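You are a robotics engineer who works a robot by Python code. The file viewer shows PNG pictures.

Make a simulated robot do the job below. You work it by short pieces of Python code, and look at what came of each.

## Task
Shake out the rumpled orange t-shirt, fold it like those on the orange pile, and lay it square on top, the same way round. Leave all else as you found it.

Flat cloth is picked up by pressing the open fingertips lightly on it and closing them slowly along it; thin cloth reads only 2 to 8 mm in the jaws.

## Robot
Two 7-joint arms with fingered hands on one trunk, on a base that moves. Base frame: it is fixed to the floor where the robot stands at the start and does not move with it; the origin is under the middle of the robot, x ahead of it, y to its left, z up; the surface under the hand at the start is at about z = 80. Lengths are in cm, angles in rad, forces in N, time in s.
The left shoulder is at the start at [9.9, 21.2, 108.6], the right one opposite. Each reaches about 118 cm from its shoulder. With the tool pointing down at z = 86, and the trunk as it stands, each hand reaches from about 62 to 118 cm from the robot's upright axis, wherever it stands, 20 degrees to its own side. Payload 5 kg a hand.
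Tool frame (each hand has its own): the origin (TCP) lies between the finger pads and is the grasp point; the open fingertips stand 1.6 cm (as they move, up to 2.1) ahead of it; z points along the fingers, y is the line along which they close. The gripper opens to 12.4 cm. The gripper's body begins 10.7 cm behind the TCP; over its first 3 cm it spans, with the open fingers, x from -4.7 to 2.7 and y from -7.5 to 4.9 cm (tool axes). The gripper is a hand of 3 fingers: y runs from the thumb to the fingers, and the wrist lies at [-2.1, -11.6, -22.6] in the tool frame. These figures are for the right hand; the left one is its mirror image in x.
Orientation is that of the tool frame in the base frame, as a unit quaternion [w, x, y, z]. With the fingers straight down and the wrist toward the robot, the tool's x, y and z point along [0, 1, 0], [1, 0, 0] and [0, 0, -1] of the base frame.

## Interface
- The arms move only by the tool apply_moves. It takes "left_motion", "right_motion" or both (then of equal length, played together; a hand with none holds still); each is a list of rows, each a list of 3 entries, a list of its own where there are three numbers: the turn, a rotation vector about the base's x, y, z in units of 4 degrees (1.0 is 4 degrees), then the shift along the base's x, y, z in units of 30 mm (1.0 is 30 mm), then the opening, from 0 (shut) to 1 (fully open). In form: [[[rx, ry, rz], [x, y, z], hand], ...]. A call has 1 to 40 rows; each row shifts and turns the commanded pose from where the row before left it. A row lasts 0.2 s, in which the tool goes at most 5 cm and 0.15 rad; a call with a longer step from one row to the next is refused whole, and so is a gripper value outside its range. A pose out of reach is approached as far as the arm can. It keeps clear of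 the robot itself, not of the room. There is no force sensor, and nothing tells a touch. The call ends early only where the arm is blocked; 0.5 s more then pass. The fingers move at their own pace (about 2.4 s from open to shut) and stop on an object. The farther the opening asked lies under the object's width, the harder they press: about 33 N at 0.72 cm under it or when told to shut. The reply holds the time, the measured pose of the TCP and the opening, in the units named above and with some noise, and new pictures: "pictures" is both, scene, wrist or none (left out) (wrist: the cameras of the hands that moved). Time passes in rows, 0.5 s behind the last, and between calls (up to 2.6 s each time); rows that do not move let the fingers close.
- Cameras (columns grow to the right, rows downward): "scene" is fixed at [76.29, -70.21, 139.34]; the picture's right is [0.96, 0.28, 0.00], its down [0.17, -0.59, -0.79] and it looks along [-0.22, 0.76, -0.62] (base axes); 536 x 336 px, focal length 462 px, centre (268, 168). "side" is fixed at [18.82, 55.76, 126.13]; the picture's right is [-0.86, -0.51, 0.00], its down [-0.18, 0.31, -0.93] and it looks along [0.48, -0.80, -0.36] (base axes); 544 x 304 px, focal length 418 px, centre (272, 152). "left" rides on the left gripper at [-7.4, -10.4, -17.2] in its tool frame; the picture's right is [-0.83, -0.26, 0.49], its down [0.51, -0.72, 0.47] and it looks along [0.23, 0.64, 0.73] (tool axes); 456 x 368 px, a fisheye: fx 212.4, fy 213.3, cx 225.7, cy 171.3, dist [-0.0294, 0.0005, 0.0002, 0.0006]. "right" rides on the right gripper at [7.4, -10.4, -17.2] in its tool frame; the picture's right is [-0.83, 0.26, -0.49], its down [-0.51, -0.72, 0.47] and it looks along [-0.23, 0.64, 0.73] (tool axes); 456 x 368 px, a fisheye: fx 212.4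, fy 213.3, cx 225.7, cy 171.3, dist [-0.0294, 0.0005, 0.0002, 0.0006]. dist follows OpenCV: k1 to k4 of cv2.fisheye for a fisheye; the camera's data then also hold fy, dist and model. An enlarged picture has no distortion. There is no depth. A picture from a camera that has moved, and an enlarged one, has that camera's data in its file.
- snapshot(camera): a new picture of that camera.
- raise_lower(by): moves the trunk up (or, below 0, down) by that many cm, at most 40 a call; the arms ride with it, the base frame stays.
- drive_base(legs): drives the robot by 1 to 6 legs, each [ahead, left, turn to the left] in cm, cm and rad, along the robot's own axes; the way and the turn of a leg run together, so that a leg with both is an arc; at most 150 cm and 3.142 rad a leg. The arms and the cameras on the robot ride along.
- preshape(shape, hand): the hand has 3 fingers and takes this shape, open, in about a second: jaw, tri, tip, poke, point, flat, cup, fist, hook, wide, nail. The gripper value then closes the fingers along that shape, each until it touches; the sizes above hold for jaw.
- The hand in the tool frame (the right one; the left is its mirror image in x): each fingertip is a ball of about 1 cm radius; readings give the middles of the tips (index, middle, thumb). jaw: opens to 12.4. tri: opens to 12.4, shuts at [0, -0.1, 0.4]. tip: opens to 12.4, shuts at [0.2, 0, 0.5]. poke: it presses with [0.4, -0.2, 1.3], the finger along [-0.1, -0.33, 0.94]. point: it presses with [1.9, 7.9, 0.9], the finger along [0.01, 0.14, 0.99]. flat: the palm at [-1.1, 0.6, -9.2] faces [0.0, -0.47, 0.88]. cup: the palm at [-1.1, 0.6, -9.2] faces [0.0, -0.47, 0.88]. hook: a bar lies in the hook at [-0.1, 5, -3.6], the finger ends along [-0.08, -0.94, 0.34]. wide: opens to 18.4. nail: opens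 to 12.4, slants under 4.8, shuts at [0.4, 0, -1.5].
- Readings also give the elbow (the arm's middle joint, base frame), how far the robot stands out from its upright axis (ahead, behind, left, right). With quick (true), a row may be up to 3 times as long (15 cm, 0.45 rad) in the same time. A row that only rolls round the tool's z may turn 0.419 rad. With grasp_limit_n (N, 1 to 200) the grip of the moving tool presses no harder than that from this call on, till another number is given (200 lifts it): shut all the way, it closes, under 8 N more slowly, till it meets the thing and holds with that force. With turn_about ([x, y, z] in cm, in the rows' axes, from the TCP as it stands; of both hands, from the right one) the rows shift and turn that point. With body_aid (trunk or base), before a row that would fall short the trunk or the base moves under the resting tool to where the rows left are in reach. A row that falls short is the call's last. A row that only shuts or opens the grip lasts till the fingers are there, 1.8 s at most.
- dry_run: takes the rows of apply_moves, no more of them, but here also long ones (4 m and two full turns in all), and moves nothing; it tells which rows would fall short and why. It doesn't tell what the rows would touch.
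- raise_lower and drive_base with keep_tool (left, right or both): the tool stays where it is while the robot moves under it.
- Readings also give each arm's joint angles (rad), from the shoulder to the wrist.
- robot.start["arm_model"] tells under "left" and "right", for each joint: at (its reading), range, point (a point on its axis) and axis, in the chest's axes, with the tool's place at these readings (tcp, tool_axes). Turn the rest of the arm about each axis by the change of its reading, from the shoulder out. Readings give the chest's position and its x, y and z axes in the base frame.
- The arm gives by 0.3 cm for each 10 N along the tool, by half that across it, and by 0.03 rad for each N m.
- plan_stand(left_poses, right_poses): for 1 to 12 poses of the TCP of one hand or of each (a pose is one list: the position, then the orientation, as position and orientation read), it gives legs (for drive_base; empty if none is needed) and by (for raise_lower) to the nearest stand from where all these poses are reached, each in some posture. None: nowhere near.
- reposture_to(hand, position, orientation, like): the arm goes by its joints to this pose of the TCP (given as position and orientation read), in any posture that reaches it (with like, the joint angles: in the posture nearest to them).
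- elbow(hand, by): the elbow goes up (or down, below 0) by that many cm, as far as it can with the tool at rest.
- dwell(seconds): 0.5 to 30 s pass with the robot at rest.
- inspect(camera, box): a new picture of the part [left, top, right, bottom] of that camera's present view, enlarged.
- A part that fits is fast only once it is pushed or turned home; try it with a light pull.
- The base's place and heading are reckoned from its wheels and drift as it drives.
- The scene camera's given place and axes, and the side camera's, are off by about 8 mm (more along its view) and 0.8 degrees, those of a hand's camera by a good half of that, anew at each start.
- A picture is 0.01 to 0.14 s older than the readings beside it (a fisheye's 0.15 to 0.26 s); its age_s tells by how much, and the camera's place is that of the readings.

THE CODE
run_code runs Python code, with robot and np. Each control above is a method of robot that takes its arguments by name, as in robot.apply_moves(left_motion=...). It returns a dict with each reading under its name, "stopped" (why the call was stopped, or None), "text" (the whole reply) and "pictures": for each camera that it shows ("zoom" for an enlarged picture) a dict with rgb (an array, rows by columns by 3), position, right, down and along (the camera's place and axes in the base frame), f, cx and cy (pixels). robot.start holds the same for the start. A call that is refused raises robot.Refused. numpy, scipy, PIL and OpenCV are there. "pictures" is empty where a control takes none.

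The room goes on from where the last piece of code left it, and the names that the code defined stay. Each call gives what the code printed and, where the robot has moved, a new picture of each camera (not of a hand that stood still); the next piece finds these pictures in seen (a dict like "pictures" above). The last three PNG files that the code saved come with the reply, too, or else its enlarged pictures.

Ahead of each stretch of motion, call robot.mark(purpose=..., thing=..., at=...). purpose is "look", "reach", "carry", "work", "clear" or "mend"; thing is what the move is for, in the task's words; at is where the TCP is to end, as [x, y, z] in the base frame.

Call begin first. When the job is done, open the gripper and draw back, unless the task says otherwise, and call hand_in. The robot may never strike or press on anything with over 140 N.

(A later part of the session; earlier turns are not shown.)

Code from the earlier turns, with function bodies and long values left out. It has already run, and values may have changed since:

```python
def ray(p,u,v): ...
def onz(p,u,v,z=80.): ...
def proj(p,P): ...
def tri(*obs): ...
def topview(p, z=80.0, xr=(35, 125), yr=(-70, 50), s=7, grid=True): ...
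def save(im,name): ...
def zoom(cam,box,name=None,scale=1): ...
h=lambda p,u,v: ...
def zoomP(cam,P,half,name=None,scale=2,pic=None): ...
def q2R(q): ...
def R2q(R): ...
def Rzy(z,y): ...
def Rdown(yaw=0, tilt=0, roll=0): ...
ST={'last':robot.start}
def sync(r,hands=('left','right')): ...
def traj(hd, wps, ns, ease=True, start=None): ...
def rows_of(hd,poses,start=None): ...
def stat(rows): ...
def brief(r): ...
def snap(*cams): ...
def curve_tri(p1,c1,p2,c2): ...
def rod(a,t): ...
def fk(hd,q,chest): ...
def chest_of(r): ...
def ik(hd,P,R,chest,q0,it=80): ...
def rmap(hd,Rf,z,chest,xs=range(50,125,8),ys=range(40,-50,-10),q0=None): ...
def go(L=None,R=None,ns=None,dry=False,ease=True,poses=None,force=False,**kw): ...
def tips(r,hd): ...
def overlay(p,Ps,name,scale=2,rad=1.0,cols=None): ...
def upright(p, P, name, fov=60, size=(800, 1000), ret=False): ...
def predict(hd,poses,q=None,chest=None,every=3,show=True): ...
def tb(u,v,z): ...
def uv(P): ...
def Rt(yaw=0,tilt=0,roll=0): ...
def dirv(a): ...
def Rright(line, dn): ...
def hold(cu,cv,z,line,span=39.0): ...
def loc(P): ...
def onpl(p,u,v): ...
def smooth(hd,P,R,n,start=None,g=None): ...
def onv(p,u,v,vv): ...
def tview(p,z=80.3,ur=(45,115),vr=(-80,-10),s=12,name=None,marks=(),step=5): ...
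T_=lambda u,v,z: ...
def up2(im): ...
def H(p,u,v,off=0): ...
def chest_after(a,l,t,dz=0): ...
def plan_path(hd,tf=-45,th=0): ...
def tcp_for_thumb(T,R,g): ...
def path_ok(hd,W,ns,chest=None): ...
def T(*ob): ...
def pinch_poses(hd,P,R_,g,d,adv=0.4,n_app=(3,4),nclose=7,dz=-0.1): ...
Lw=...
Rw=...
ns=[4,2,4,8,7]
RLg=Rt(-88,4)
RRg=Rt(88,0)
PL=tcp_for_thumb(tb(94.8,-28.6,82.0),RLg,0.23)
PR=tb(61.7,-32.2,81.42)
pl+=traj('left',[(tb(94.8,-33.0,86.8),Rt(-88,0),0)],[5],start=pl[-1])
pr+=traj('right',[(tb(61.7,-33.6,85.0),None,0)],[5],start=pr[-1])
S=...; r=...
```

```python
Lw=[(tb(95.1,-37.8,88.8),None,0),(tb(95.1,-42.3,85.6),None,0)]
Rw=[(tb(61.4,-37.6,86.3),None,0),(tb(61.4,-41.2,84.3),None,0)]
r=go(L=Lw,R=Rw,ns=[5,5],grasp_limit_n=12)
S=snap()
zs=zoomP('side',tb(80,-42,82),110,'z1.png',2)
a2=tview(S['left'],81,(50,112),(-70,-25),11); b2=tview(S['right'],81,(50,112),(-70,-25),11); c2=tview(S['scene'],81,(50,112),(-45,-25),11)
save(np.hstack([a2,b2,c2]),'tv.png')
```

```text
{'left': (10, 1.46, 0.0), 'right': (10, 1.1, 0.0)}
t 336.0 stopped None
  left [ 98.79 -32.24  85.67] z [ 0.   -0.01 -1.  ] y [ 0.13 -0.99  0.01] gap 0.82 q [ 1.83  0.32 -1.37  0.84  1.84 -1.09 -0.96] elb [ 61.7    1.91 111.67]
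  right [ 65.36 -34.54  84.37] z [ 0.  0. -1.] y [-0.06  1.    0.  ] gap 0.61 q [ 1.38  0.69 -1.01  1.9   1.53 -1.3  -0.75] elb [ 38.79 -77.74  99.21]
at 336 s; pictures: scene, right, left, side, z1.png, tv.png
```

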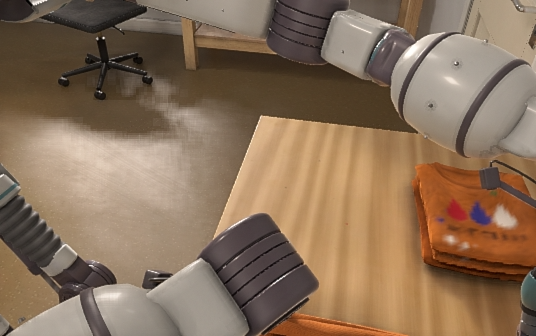

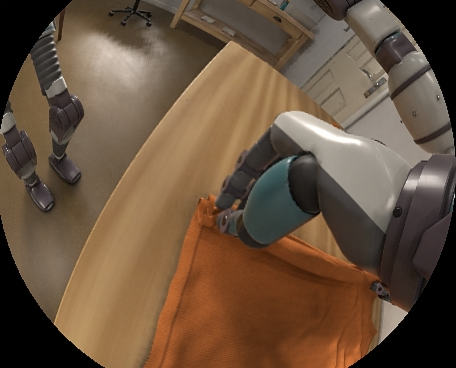

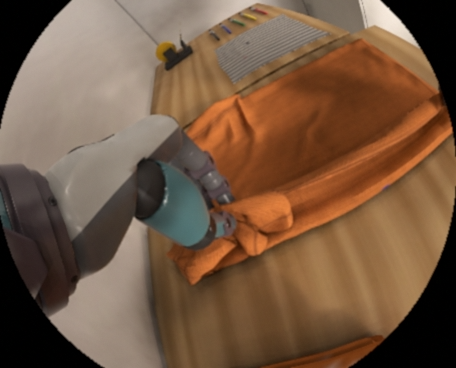

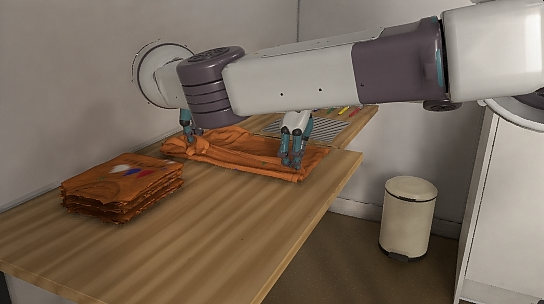

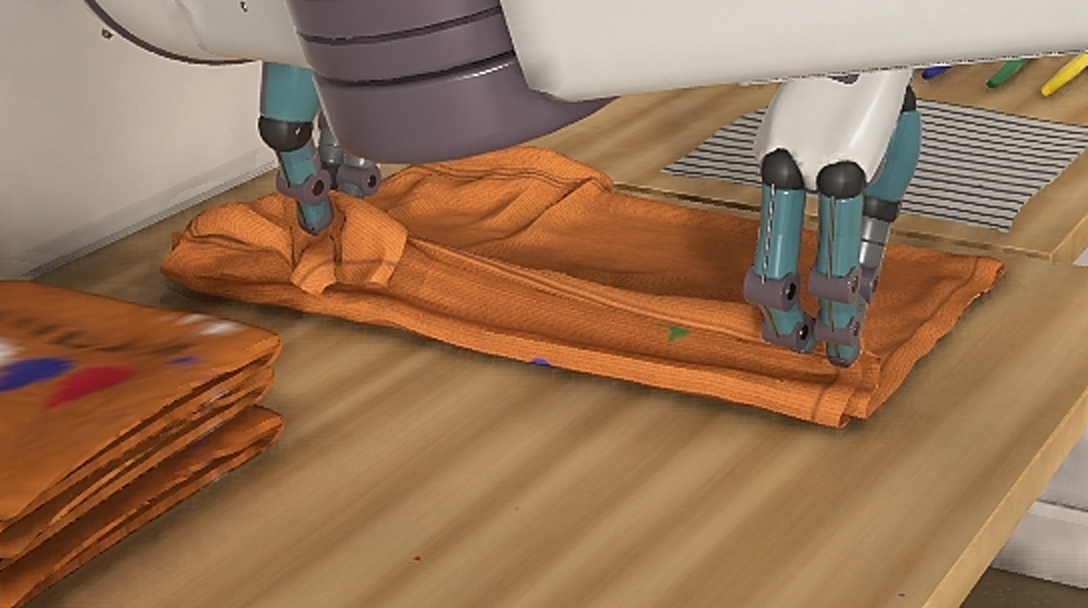

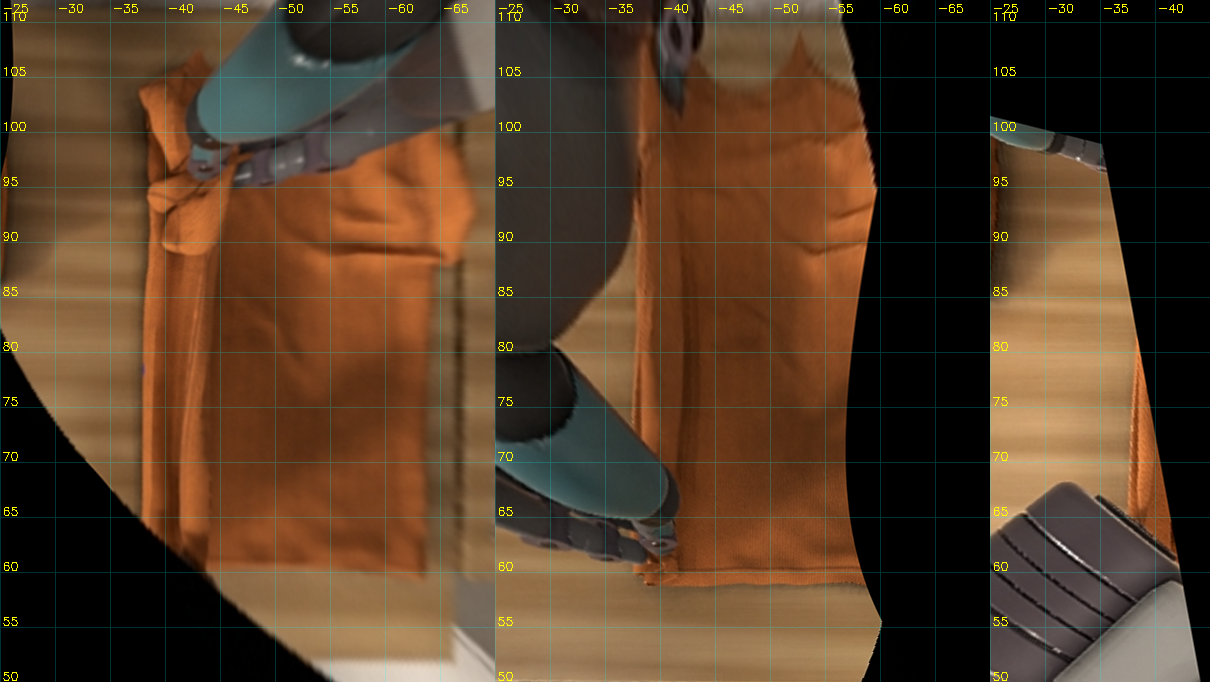

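```python
Lw=[(tb(95.1,-44.7,83.8),None,0),(tb(95.1,-45.0,84.2),None,0.2),(tb(95.1,-45.0,84.5),None,0.24),(tb(95.1,-46.5,89.5),None,0.26)]
Rw=[(tb(61.4,-43.2,83.0),None,0),(tb(61.4,-43.5,83.3),None,0.2),(tb(61.4,-43.5,83.6),None,0.24),(tb(61.4,-45,88.5),None,0.26)]
r=go(L=Lw,R=Rw,ns=[4,4,2,4],grasp_limit_n=12)
robot.mark(purpose='reach',thing='right sleeve and right hem corner of the orange t-shirt',at=[float(x) for x in tb(94.5,-64,82)])
S=snap()
zs=zoomP('side',tb(80,-46,82),110,'z1.png',2)
a2=tview(S['left'],81,(50,112),(-70,-25),11); b2=tview(S['right'],81,(50,112),(-70,-25),11); c2=tview(S['scene'],81,(50,112),(-45,-25),11)
save(np.hstack([a2,b2,c2]),'tv.png')
```

```text
{'left': (14, 1.78, 0.0), 'right': (14, 1.75, 0.0)}
t 339.6 stopped None
  left [ 99.41 -36.57  89.64] z [ 0.   -0.01 -1.  ] y [ 0.13 -0.99  0.01] gap 3.31 q [ 1.88  0.25 -1.36  0.79  1.83 -1.12 -0.92] elb [ 62.32  -1.32 114.  ]
  right [ 65.79 -38.32  88.43] z [ 0.  0. -1.] y [-0.06  1.    0.  ] gap 3.25 q [ 1.41  0.75 -0.96  1.91  1.61 -1.36 -0.77] elb [ 38.07 -80.3  101.01]
at 340 s; pictures: scene, right, left, side, z1.png, tv.png
```

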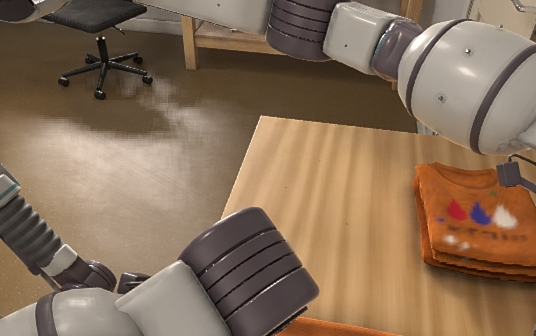

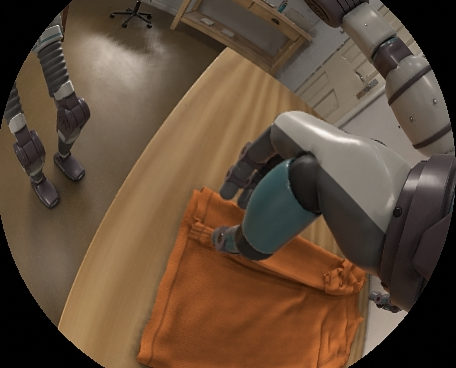

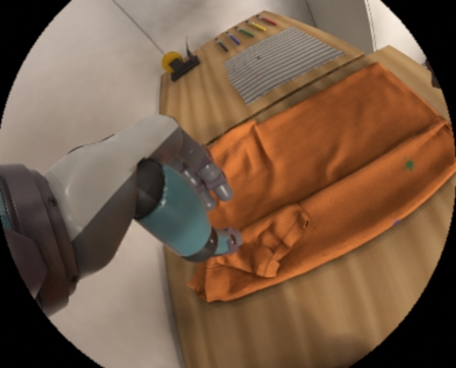

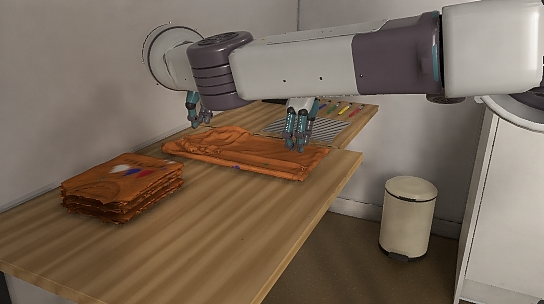

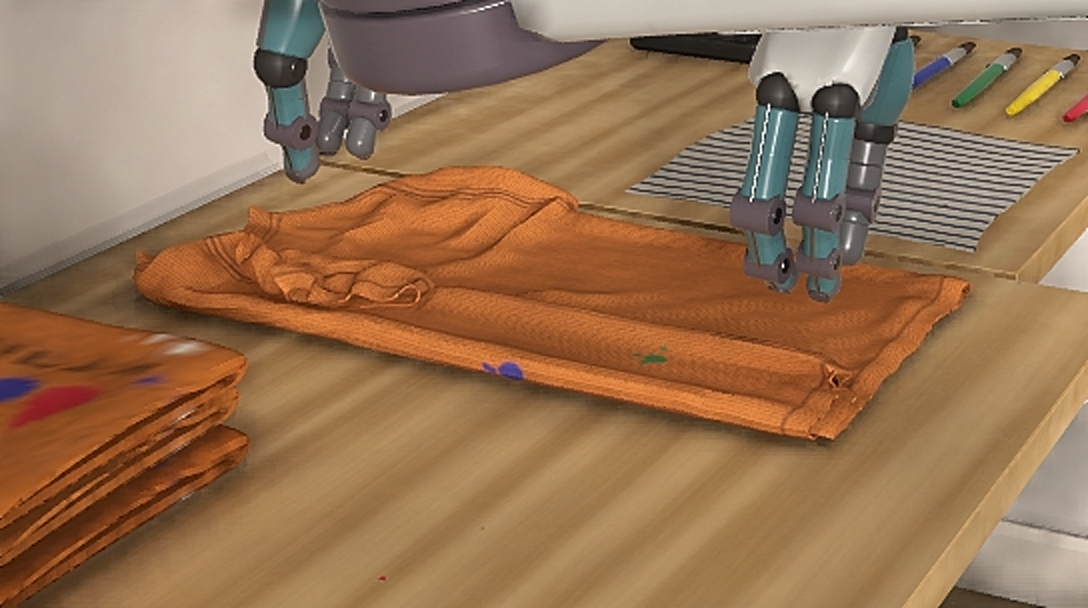

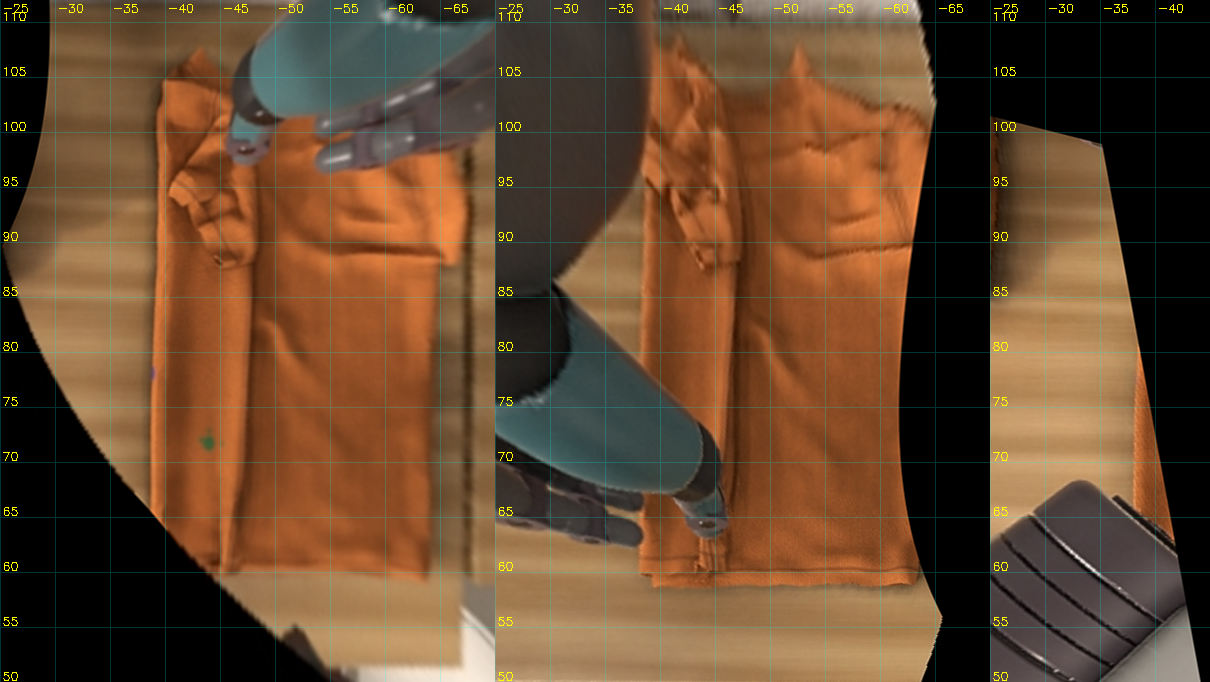

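```python
r=ST['last']; C0=chest_of(r); bx,by,bh=r['robot x, y, heading']; print(bx,by,bh,C0[0])
def seqA():
    Lw=[(tb(94.5,-64.5,88),Rt(-88,0,6),0.26),(tb(94.5,-64.5,82),None,0),(tb(94.5,-51,84),None,0),(tb(80,-45,91),Rt(-55,4),0.3),(tb(61.5,-41.5,86),Rt(-20,8),0.3),(tb(61.5,-41.5,81.6),None,0),(tb(70,-41.5,95.5),None,0),(tb(102,-41,84.8),Rt(-18,0),0)]
    Rw=[(tb(61.5,-62.5,88),Rt(88,0),0.26),(tb(61.5,-62.5,81.4),None,0),(tb(61.5,-53,83),None,0),(tb(61.5,-54,88),Rt(50,4),0.3),(tb(61.5,-54.5,86),Rt(20,8),0.3),(tb(61.5,-54.5,81.6),None,0),(tb(70,-54.5,95.5),None,0),(tb(102,-56,84.8),Rt(18,0),0)]
    return Lw,Rw
for a_,l_,t_ in [(0,0,0),(4,0,0),(6,0,0),(6,-2,0),(8,-2,0)]:
    Lw,Rw=seqA(); out=[]
    for hd,w in(('left',Lw),('right',Rw)):
        e,mg,o=path_ok(hd,w,[4,2,3,4,4,2,3,5],chest_after(a_,l_,t_)); out.append((hd,round(e,3),mg.round(2)[[1,3,5]],round(min(x[2][3][1] for x in o))))
    print((a_,l_,t_),out)
```

```text
5.38 -24.87 -0.105 [ 11.09 -25.37 123.01]
(0, 0, 0) [('left', np.float64(1.22), array([0.  , 0.  , 0.52]), -31), ('right', np.float64(0.002), array([0.65, 0.3 , 0.57]), -88)]
(4, 0, 0) [('left', np.float64(0.002), array([0.35, 0.2 , 0.41]), -16), ('right', np.float64(0.002), array([0.74, 0.2 , 0.61]), -90)]
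(6, 0, 0) [('left', np.float64(0.002), array([0.42, 0.16, 0.37]), -13), ('right', np.float64(0.002), array([0.78, 0.16, 0.63]), -90)]
(6, -2, 0) [('left', np.float64(0.002), array([0.46, 0.13, 0.39]), -13), ('right', np.float64(0.002), array([0.76, 0.15, 0.64]), -91)]
(8, -2, 0) [('left', np.float64(0.002), array([0.51, 0.1 , 0.34]), -11), ('right', np.float64(0.002), array([0.79, 0.11, 0.66]), -92)]
at 340 s; pictures: none, as the robot has not moved
```

```python
robot.mark(purpose='reach',thing='right sleeve and right hem corner of the orange t-shirt',at=[float(x) for x in tb(94.5,-64.5,88)])
r=robot.drive_base(legs=[[6,0,0]],keep_tool='both'); print(r['stopped'],r['robot x, y, heading']); sync(r); brief(r)
Lw=[(tb(94.5,-64.3,88.5),Rt(-88,0,5),0.26)]; Rw=[(tb(61.5,-62.3,86.5),Rt(88,0),0.24)]
if go(L=Lw,R=Rw,ns=[9],dry=True):
    r=go(L=Lw,R=Rw,ns=[9],grasp_limit_n=12)
    S=snap()
    zs=zoomP('side',tb(80,-52,82),100,'z1.png',2)
    a2=tview(S['left'],81,(50,112),(-75,-30),11); b2=tview(S['right'],81,(50,112),(-75,-30),11)
    save(np.hstack([a2,b2]),'tv.png')
    a=zoomP('left',tb(92,-64,82),60,None); b=zoomP('right',tb(94,-65,82),30,None)
    save(np.hstack([up2(a['rgb']),up2(b['rgb'])]),'hands.png')
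```

```text
None [11.0, -25.74, -0.113]
t 341.5 stopped None
  left [ 99.28 -36.51  89.77] z [-0. -0. -1.] y [ 0.13 -0.99  0.  ] gap 3.31 q [ 1.86  0.39 -1.41  1.12  1.78 -1.05 -0.73] elb [ 66.83   5.26 113.27]
  right [ 65.79 -38.33  88.53] z [ 0.  0. -1.] y [-0.06  1.    0.  ] gap 3.25 q [ 1.37  0.82 -0.97  2.07  1.58 -1.32 -0.69] elb [ 40.68 -82.83 101.09]
{'left': (9, 2.96, 0.01), 'right': (9, 2.91, 0.001)}
every row is in reach
{'left': (9, 2.96, 0.01), 'right': (9, 2.91, 0.001)}
t 343.8 stopped None
  left [100.69 -54.38  88.43] z [ 0.08  0.01 -1.  ] y [ 0.14 -0.99 -0.  ] gap 3.31 q [ 1.89  0.04 -1.45  0.8   1.7  -0.95 -0.71] elb [ 67.78 -11.75 114.19]
  right [ 67.67 -55.53  86.47] z [ 0. -0. -1.] y [-0.07  1.   -0.  ] gap 3.17 q [ 1.29  1.04 -0.87  1.91  1.78 -1.36 -1.06] elb [ 32.71 -88.73 105.33]
at 344 s; pictures: scene, right, left, side, z1.png, tv.png, hands.png
```

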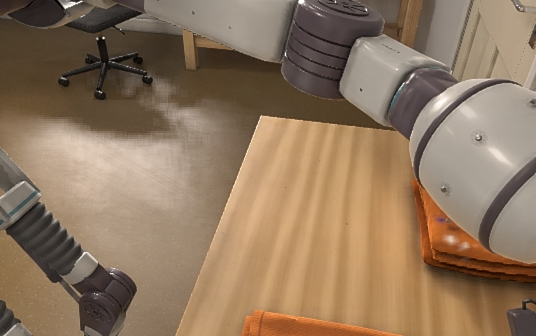

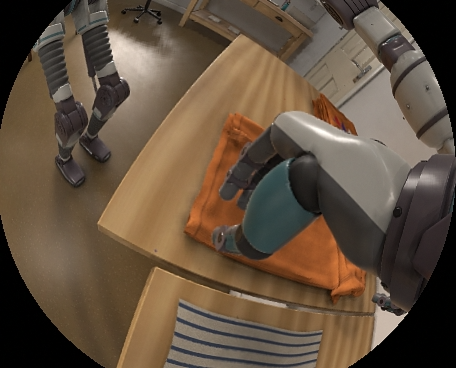

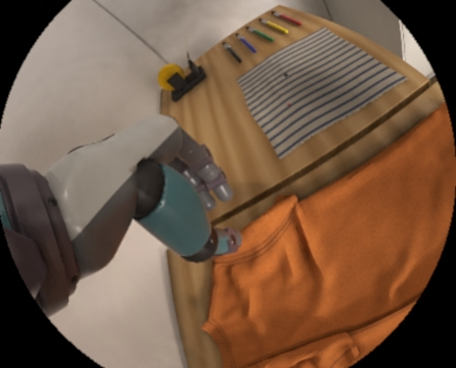

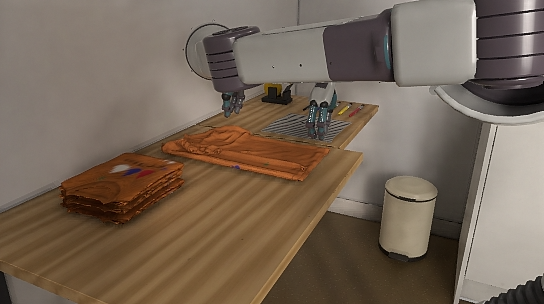

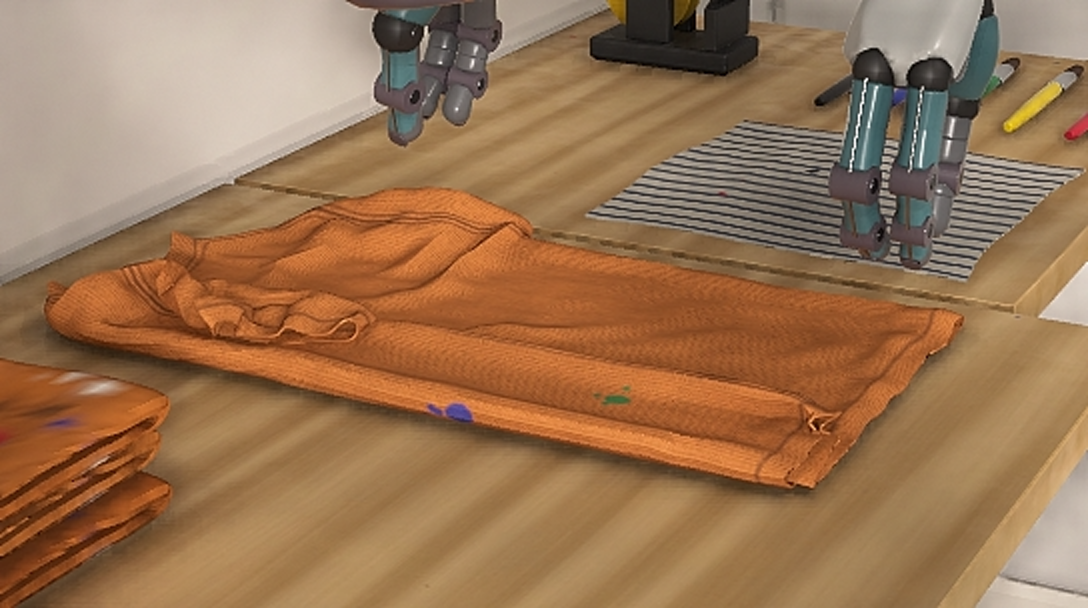

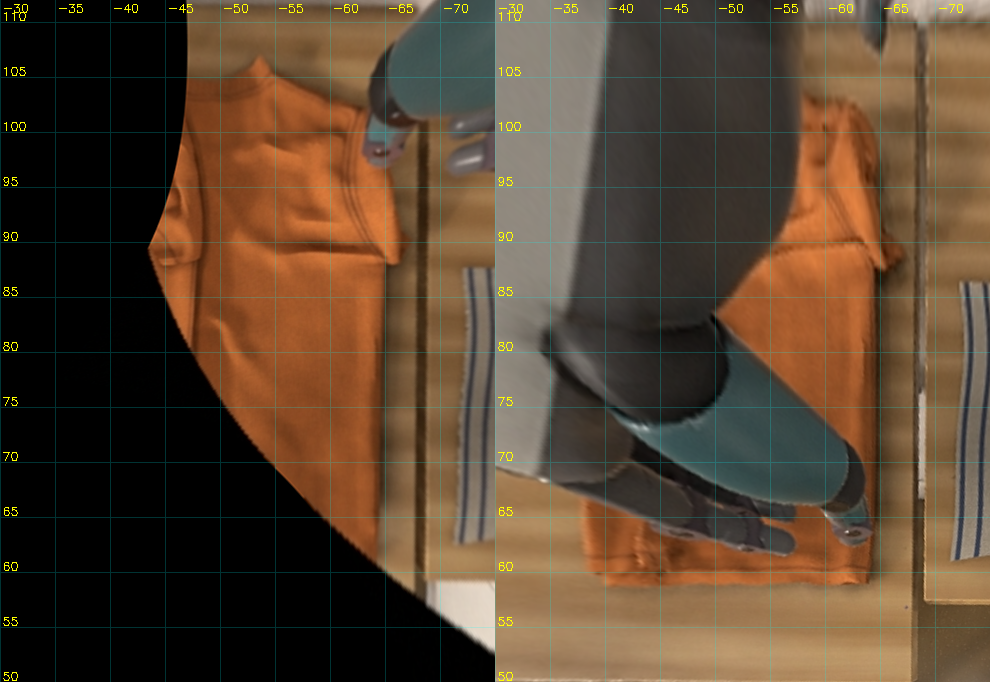

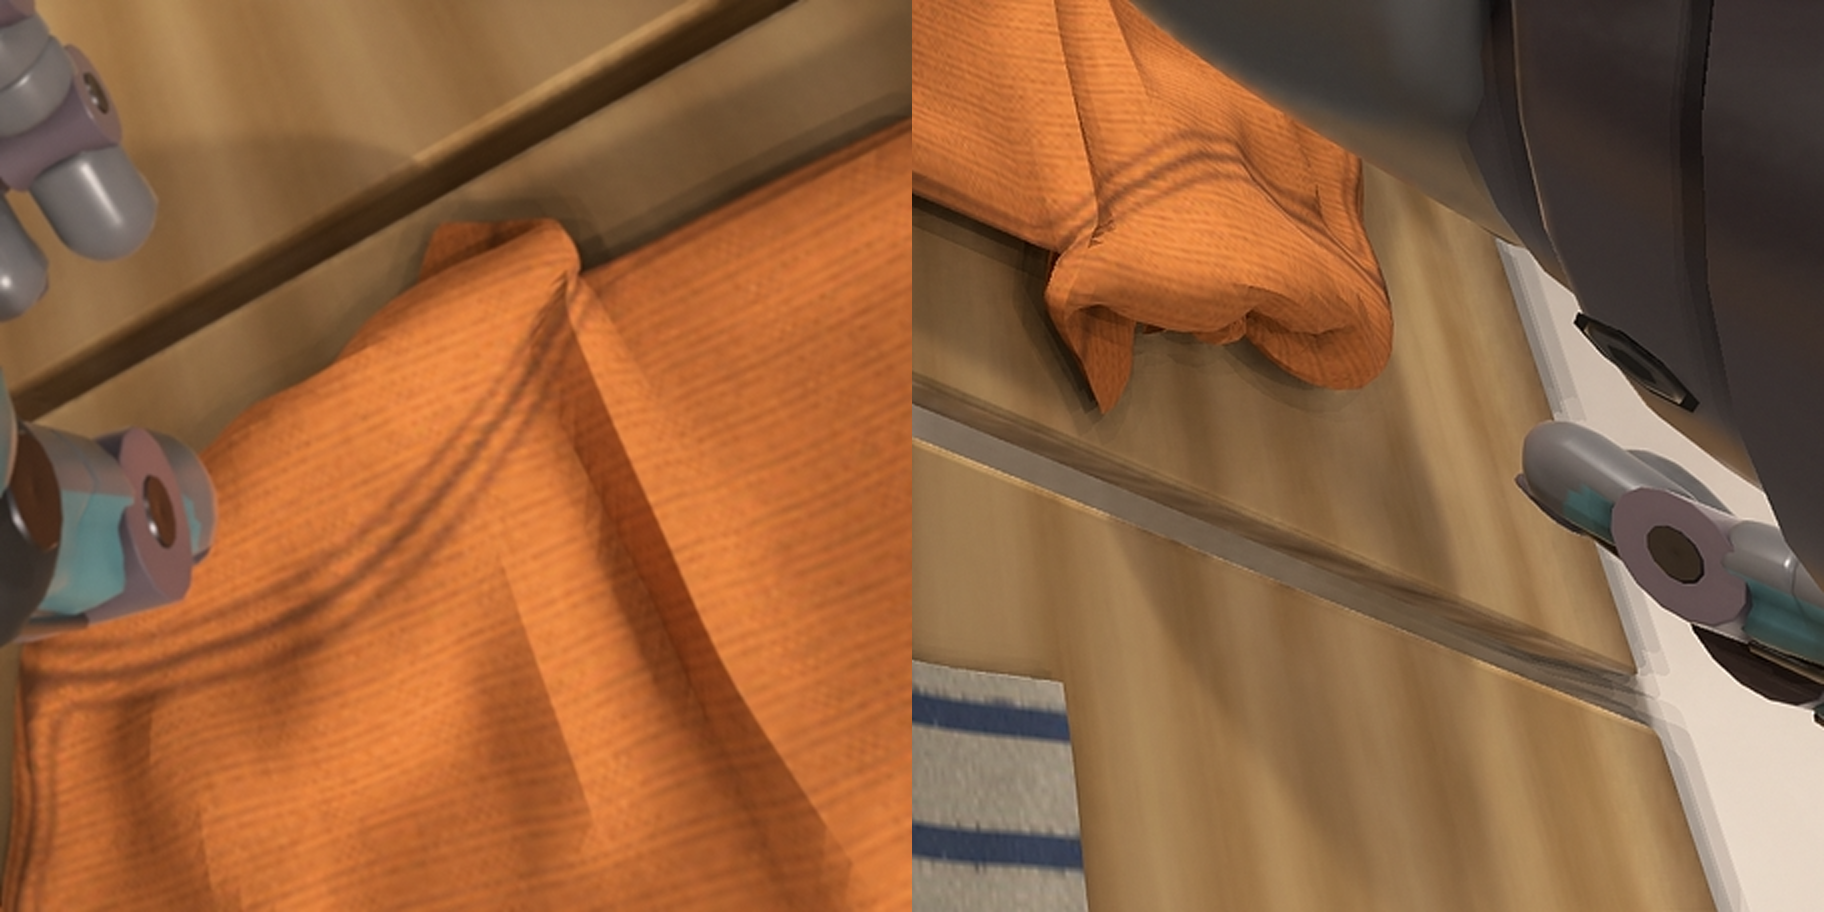

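```python
RLg=Rt(-88,-10,5); RRg=Rt(88,3)
PL=tb(95.2,-64.4,82.35); PR=tb(61.3,-62.6,81.42)
print([np.round(uv(PL+RLg.apply(x)),1) for x in ([-0.85,2.3,0.5],[1.55,2.3,0.5],[0,-2.3,0.35])])
pl=pinch_poses('left',PL,RLg,0.2,(0,1),adv=0.5,n_app=(3,4),dz=0.0); pr=pinch_poses('right',PR,RRg,0.24,(0,1),adv=0.1,n_app=(3,4),dz=-0.05)
pl+=traj('left',[(tb(95.7,-62.2,87.0),Rt(-88,-4,5),0)],[5],start=pl[-1]); pr+=traj('right',[(tb(61.1,-61.2,84.6),Rt(88,0),0)],[5],start=pr[-1])
if go(poses={'left':pl,'right':pr},dry=True):
    robot.mark(purpose='work',thing='fold the right side of the orange t-shirt onto its back',at=[float(x) for x in tb(95.7,-53.3,83.8)])
    r=go(poses={'left':pl,'right':pr},grasp_limit_n=12)
    S=snap()
    a=zoomP('left',tb(92,-62,84),75,None); b=zoomP('right',tb(94,-63,84),30,None)
    save(np.hstack([up2(a['rgb']),up2(b['rgb'])]),'hands.png')
    zs=zoomP('side',tb(80,-55,82),100,'z1.png',2)
    b=zoomP('right',tb(61,-61,83),55,'z2.png',1)
```

```text
[array([ 94.5, -66.6,  81.4]), array([ 96.9, -66.5,  81.6]), array([ 95.1, -62.1,  82.4])]
{'left': (22, 1.47, 0.058), 'right': (22, 1.16, 0.017)}
every row is in reach
{'left': (22, 1.47, 0.058), 'right': (22, 1.16, 0.017)}
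t 349.4 stopped None
  left [101.72 -51.99  86.9 ] z [ 0.08  0.08 -0.99] y [ 0.15 -0.99 -0.07] gap 0.58 q [ 1.89  0.03 -1.47  0.76  1.68 -0.99 -0.73] elb [ 67.88 -12.21 113.83]
  right [ 67.15 -54.58  84.64] z [ 0.  0. -1.] y [-0.07  1.    0.  ] gap 0.38 q [ 1.25  1.03 -0.87  1.92  1.76 -1.33 -1.07] elb [ 32.15 -88.92 104.17]
at 352 s; pictures: scene, right, left, side, hands.png, z1.png, z2.png
```

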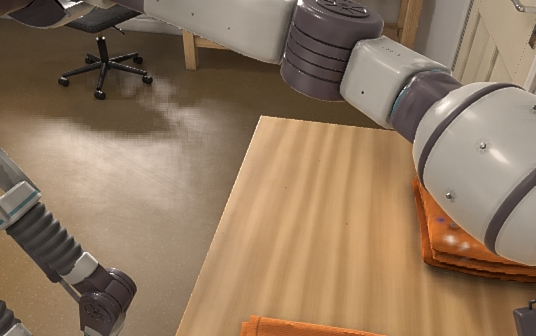

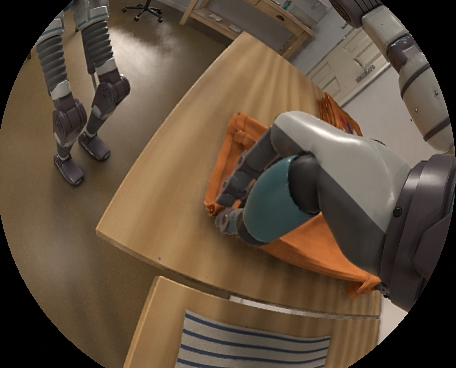

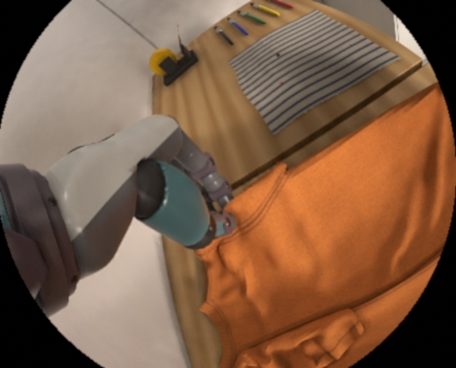

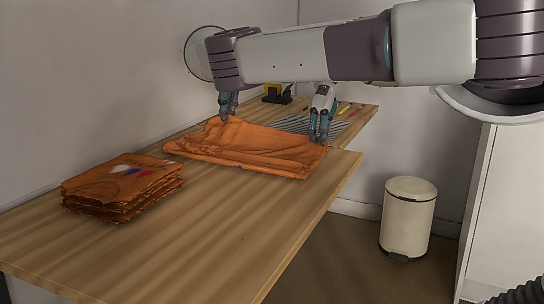

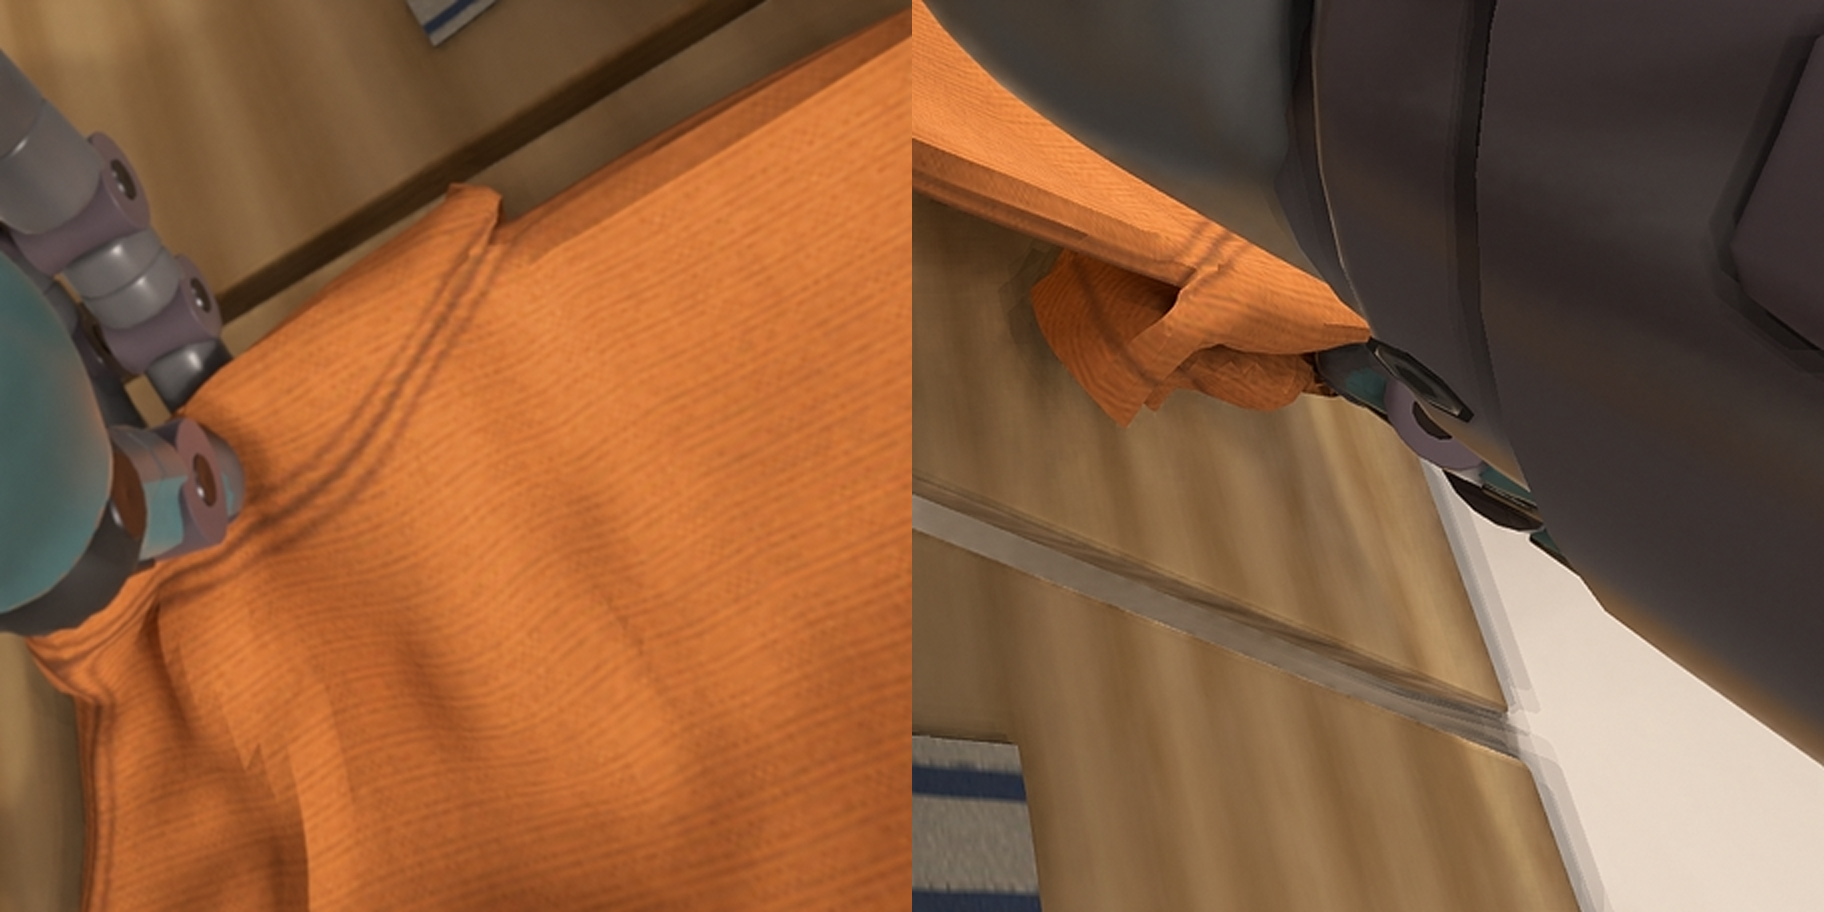

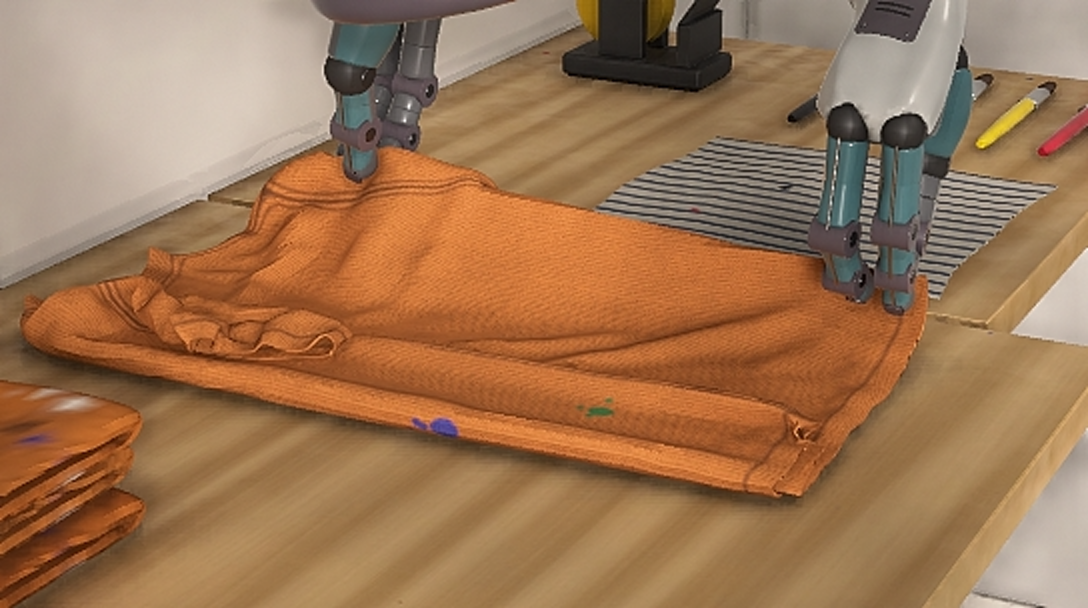

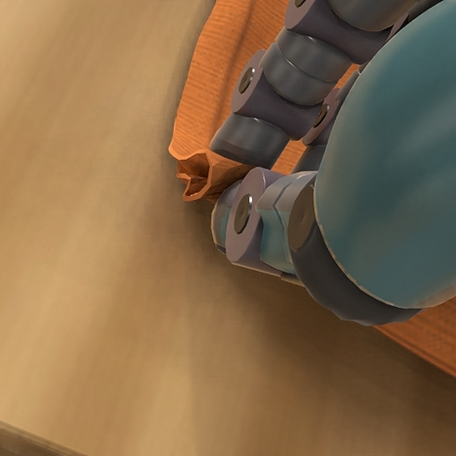

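```python
Lw=[(tb(95.7,-58.2,88.0),Rt(-88,0,5),0),(tb(95.7,-54.8,85.6),Rt(-88,4,4),0)]
Rw=[(tb(61.2,-58.4,85.2),None,0),(tb(61.2,-55.9,84.1),None,0)]
r=go(L=Lw,R=Rw,ns=[4,5],grasp_limit_n=12)
S=snap()
zs=zoomP('side',tb(80,-52,82),100,'z1.png',2)
a2=tview(S['left'],81,(50,112),(-72,-30),11); b2=tview(S['right'],81,(50,112),(-72,-30),11); c2=tview(S['scene'],81,(50,112),(-45,-30),11)
save(np.hstack([a2,b2,c2]),'tv.png')
b=zoomP('right',tb(90,-57,83),40,'z2.png',2)
```

```text
{'left': (9, 1.37, 0.017), 'right': (9, 0.95, 0.0)}
t 354.4 stopped None
  left [100.7  -44.7   85.52] z [ 0.08 -0.06 -1.  ] y [ 0.13 -0.99  0.07] gap 0.58 q [ 1.81  0.26 -1.4   1.    1.73 -0.92 -0.78] elb [ 67.54  -1.27 110.3 ]
  right [ 66.62 -49.16  84.01] z [ 0. -0. -1.] y [-0.07  1.   -0.  ] gap 0.23 q [ 1.27  0.97 -0.91  1.97  1.68 -1.3  -0.96] elb [ 34.26 -87.27 102.64]
at 359 s; pictures: scene, right, left, side, z1.png, tv.png, z2.png
```

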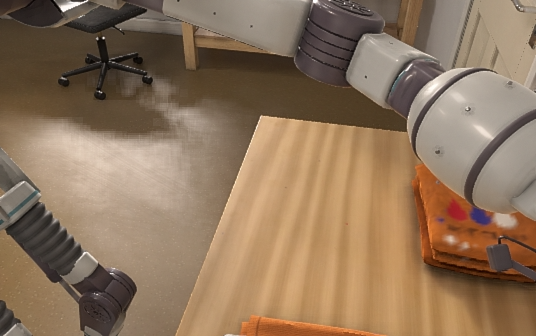

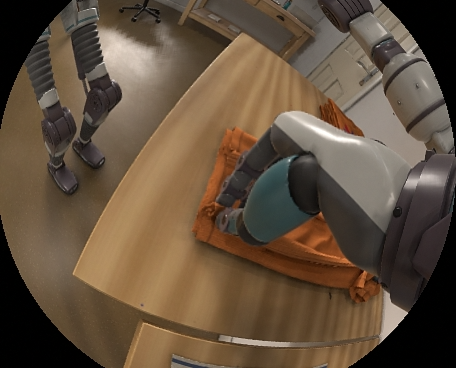

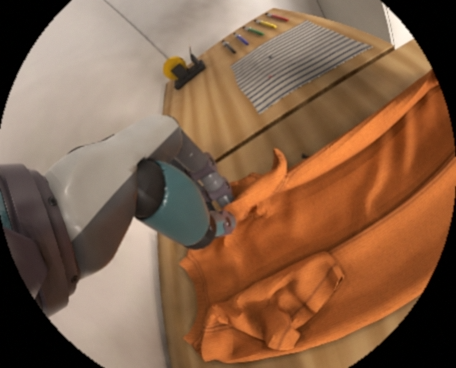

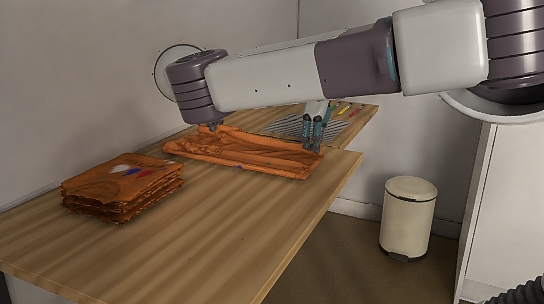

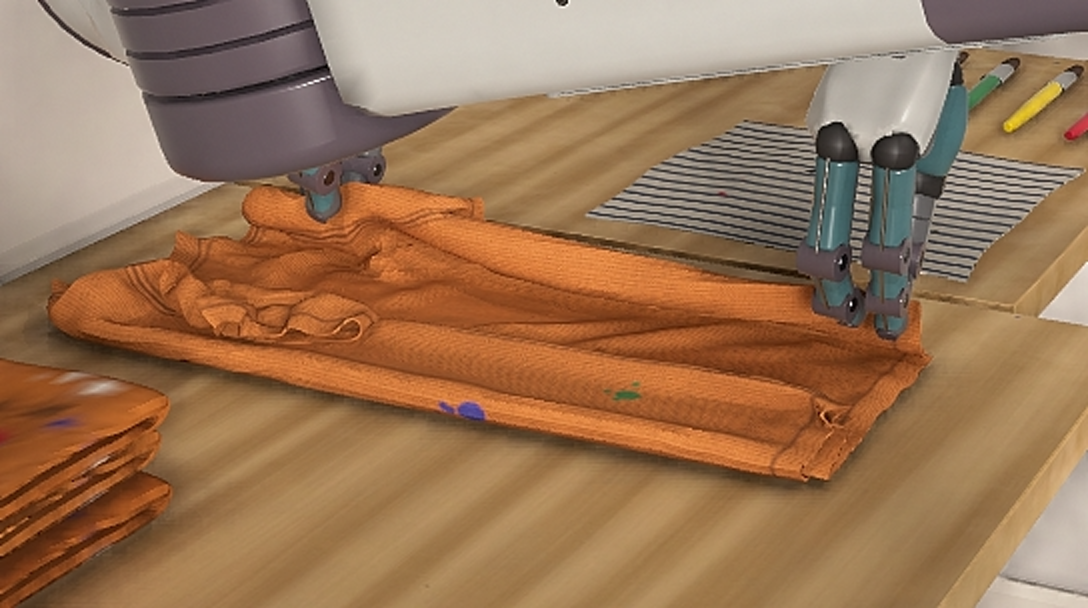

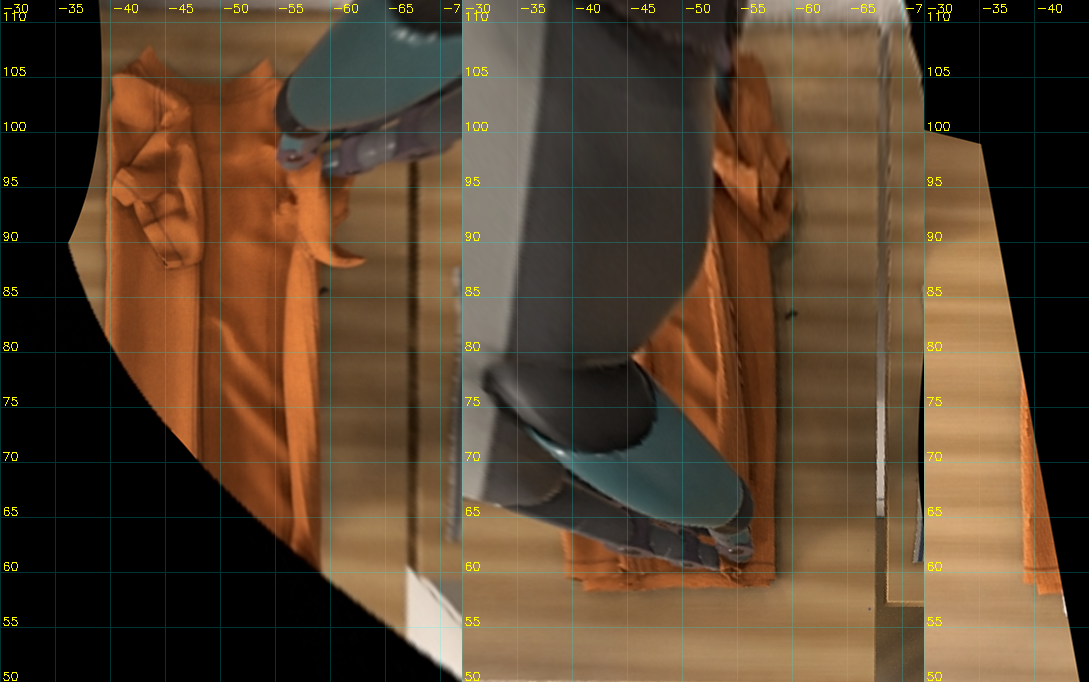

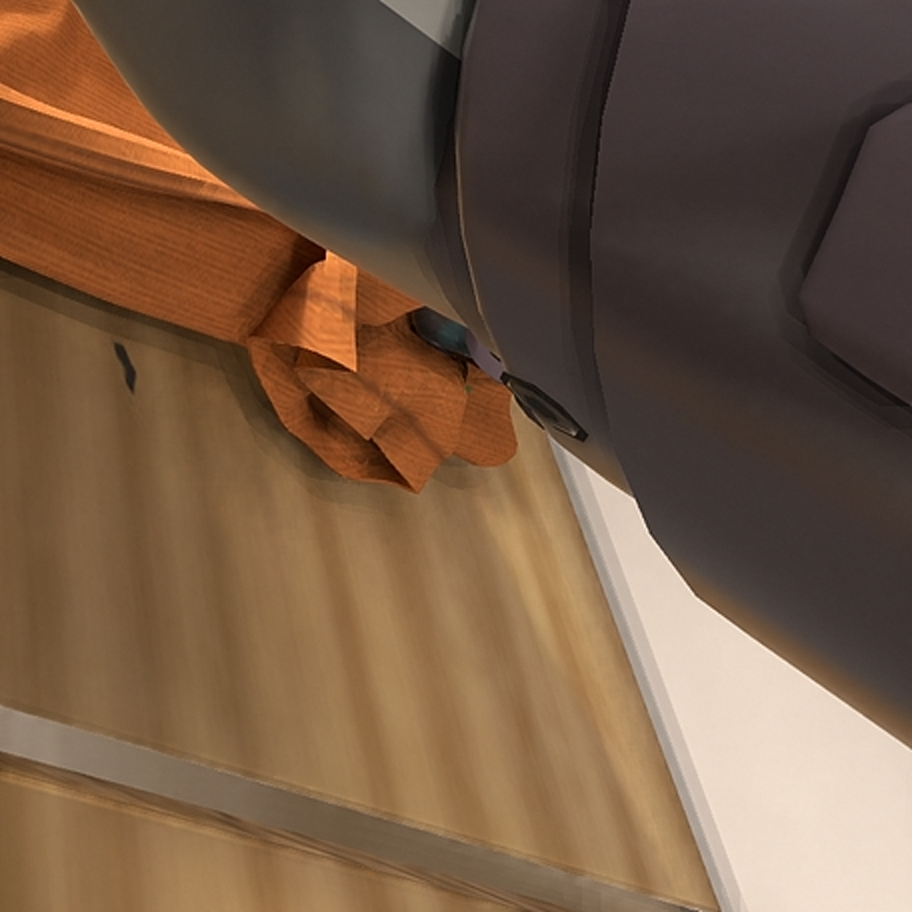

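```python
Lw=[(tb(95.7,-52.3,84.0),Rt(-88,4,3),0),(tb(95.7,-51.6,84.3),None,0.2),(tb(95.7,-51.5,84.6),None,0.24),(tb(94.5,-50.5,89.5),None,0.26)]
Rw=[(tb(61.2,-54.6,83.0),None,0),(tb(61.2,-54.3,83.4),None,0.2),(tb(61.2,-54.3,83.7),None,0.24),(tb(61.2,-54.3,88.0),None,0.26)]
r=go(L=Lw,R=Rw,ns=[4,4,2,4],grasp_limit_n=12)
S=snap()
zs=zoomP('side',tb(80,-50,82),100,'z1.png',2)
a2=tview(S['left'],81,(50,112),(-72,-30),11); b2=tview(S['right'],81,(50,112),(-72,-30),11); c2=tview(S['scene'],81,(50,112),(-45,-30),11)
save(np.hstack([a2,b2,c2]),'tv.png')
b=zoomP('right',tb(92,-55,83),35,'z2.png',2)
```

```text
{'left': (14, 1.75, 0.004), 'right': (14, 1.46, 0.0)}
t 366.5 stopped None
  left [ 99.21 -40.5   89.55] z [ 0.07 -0.07 -1.  ] y [ 0.14 -0.99  0.07] gap 3.11 q [ 1.83  0.37 -1.38  1.15  1.73 -0.95 -0.72] elb [ 66.86   3.99 112.01]
  right [ 66.42 -47.55  87.97] z [ 0. -0. -1.] y [-0.07  1.   -0.  ] gap 3.17 q [ 1.33  0.96 -0.9   2.02  1.7  -1.33 -0.88] elb [ 35.68 -86.91 103.89]
at 367 s; pictures: scene, right, left, side, z1.png, tv.png, z2.png
```

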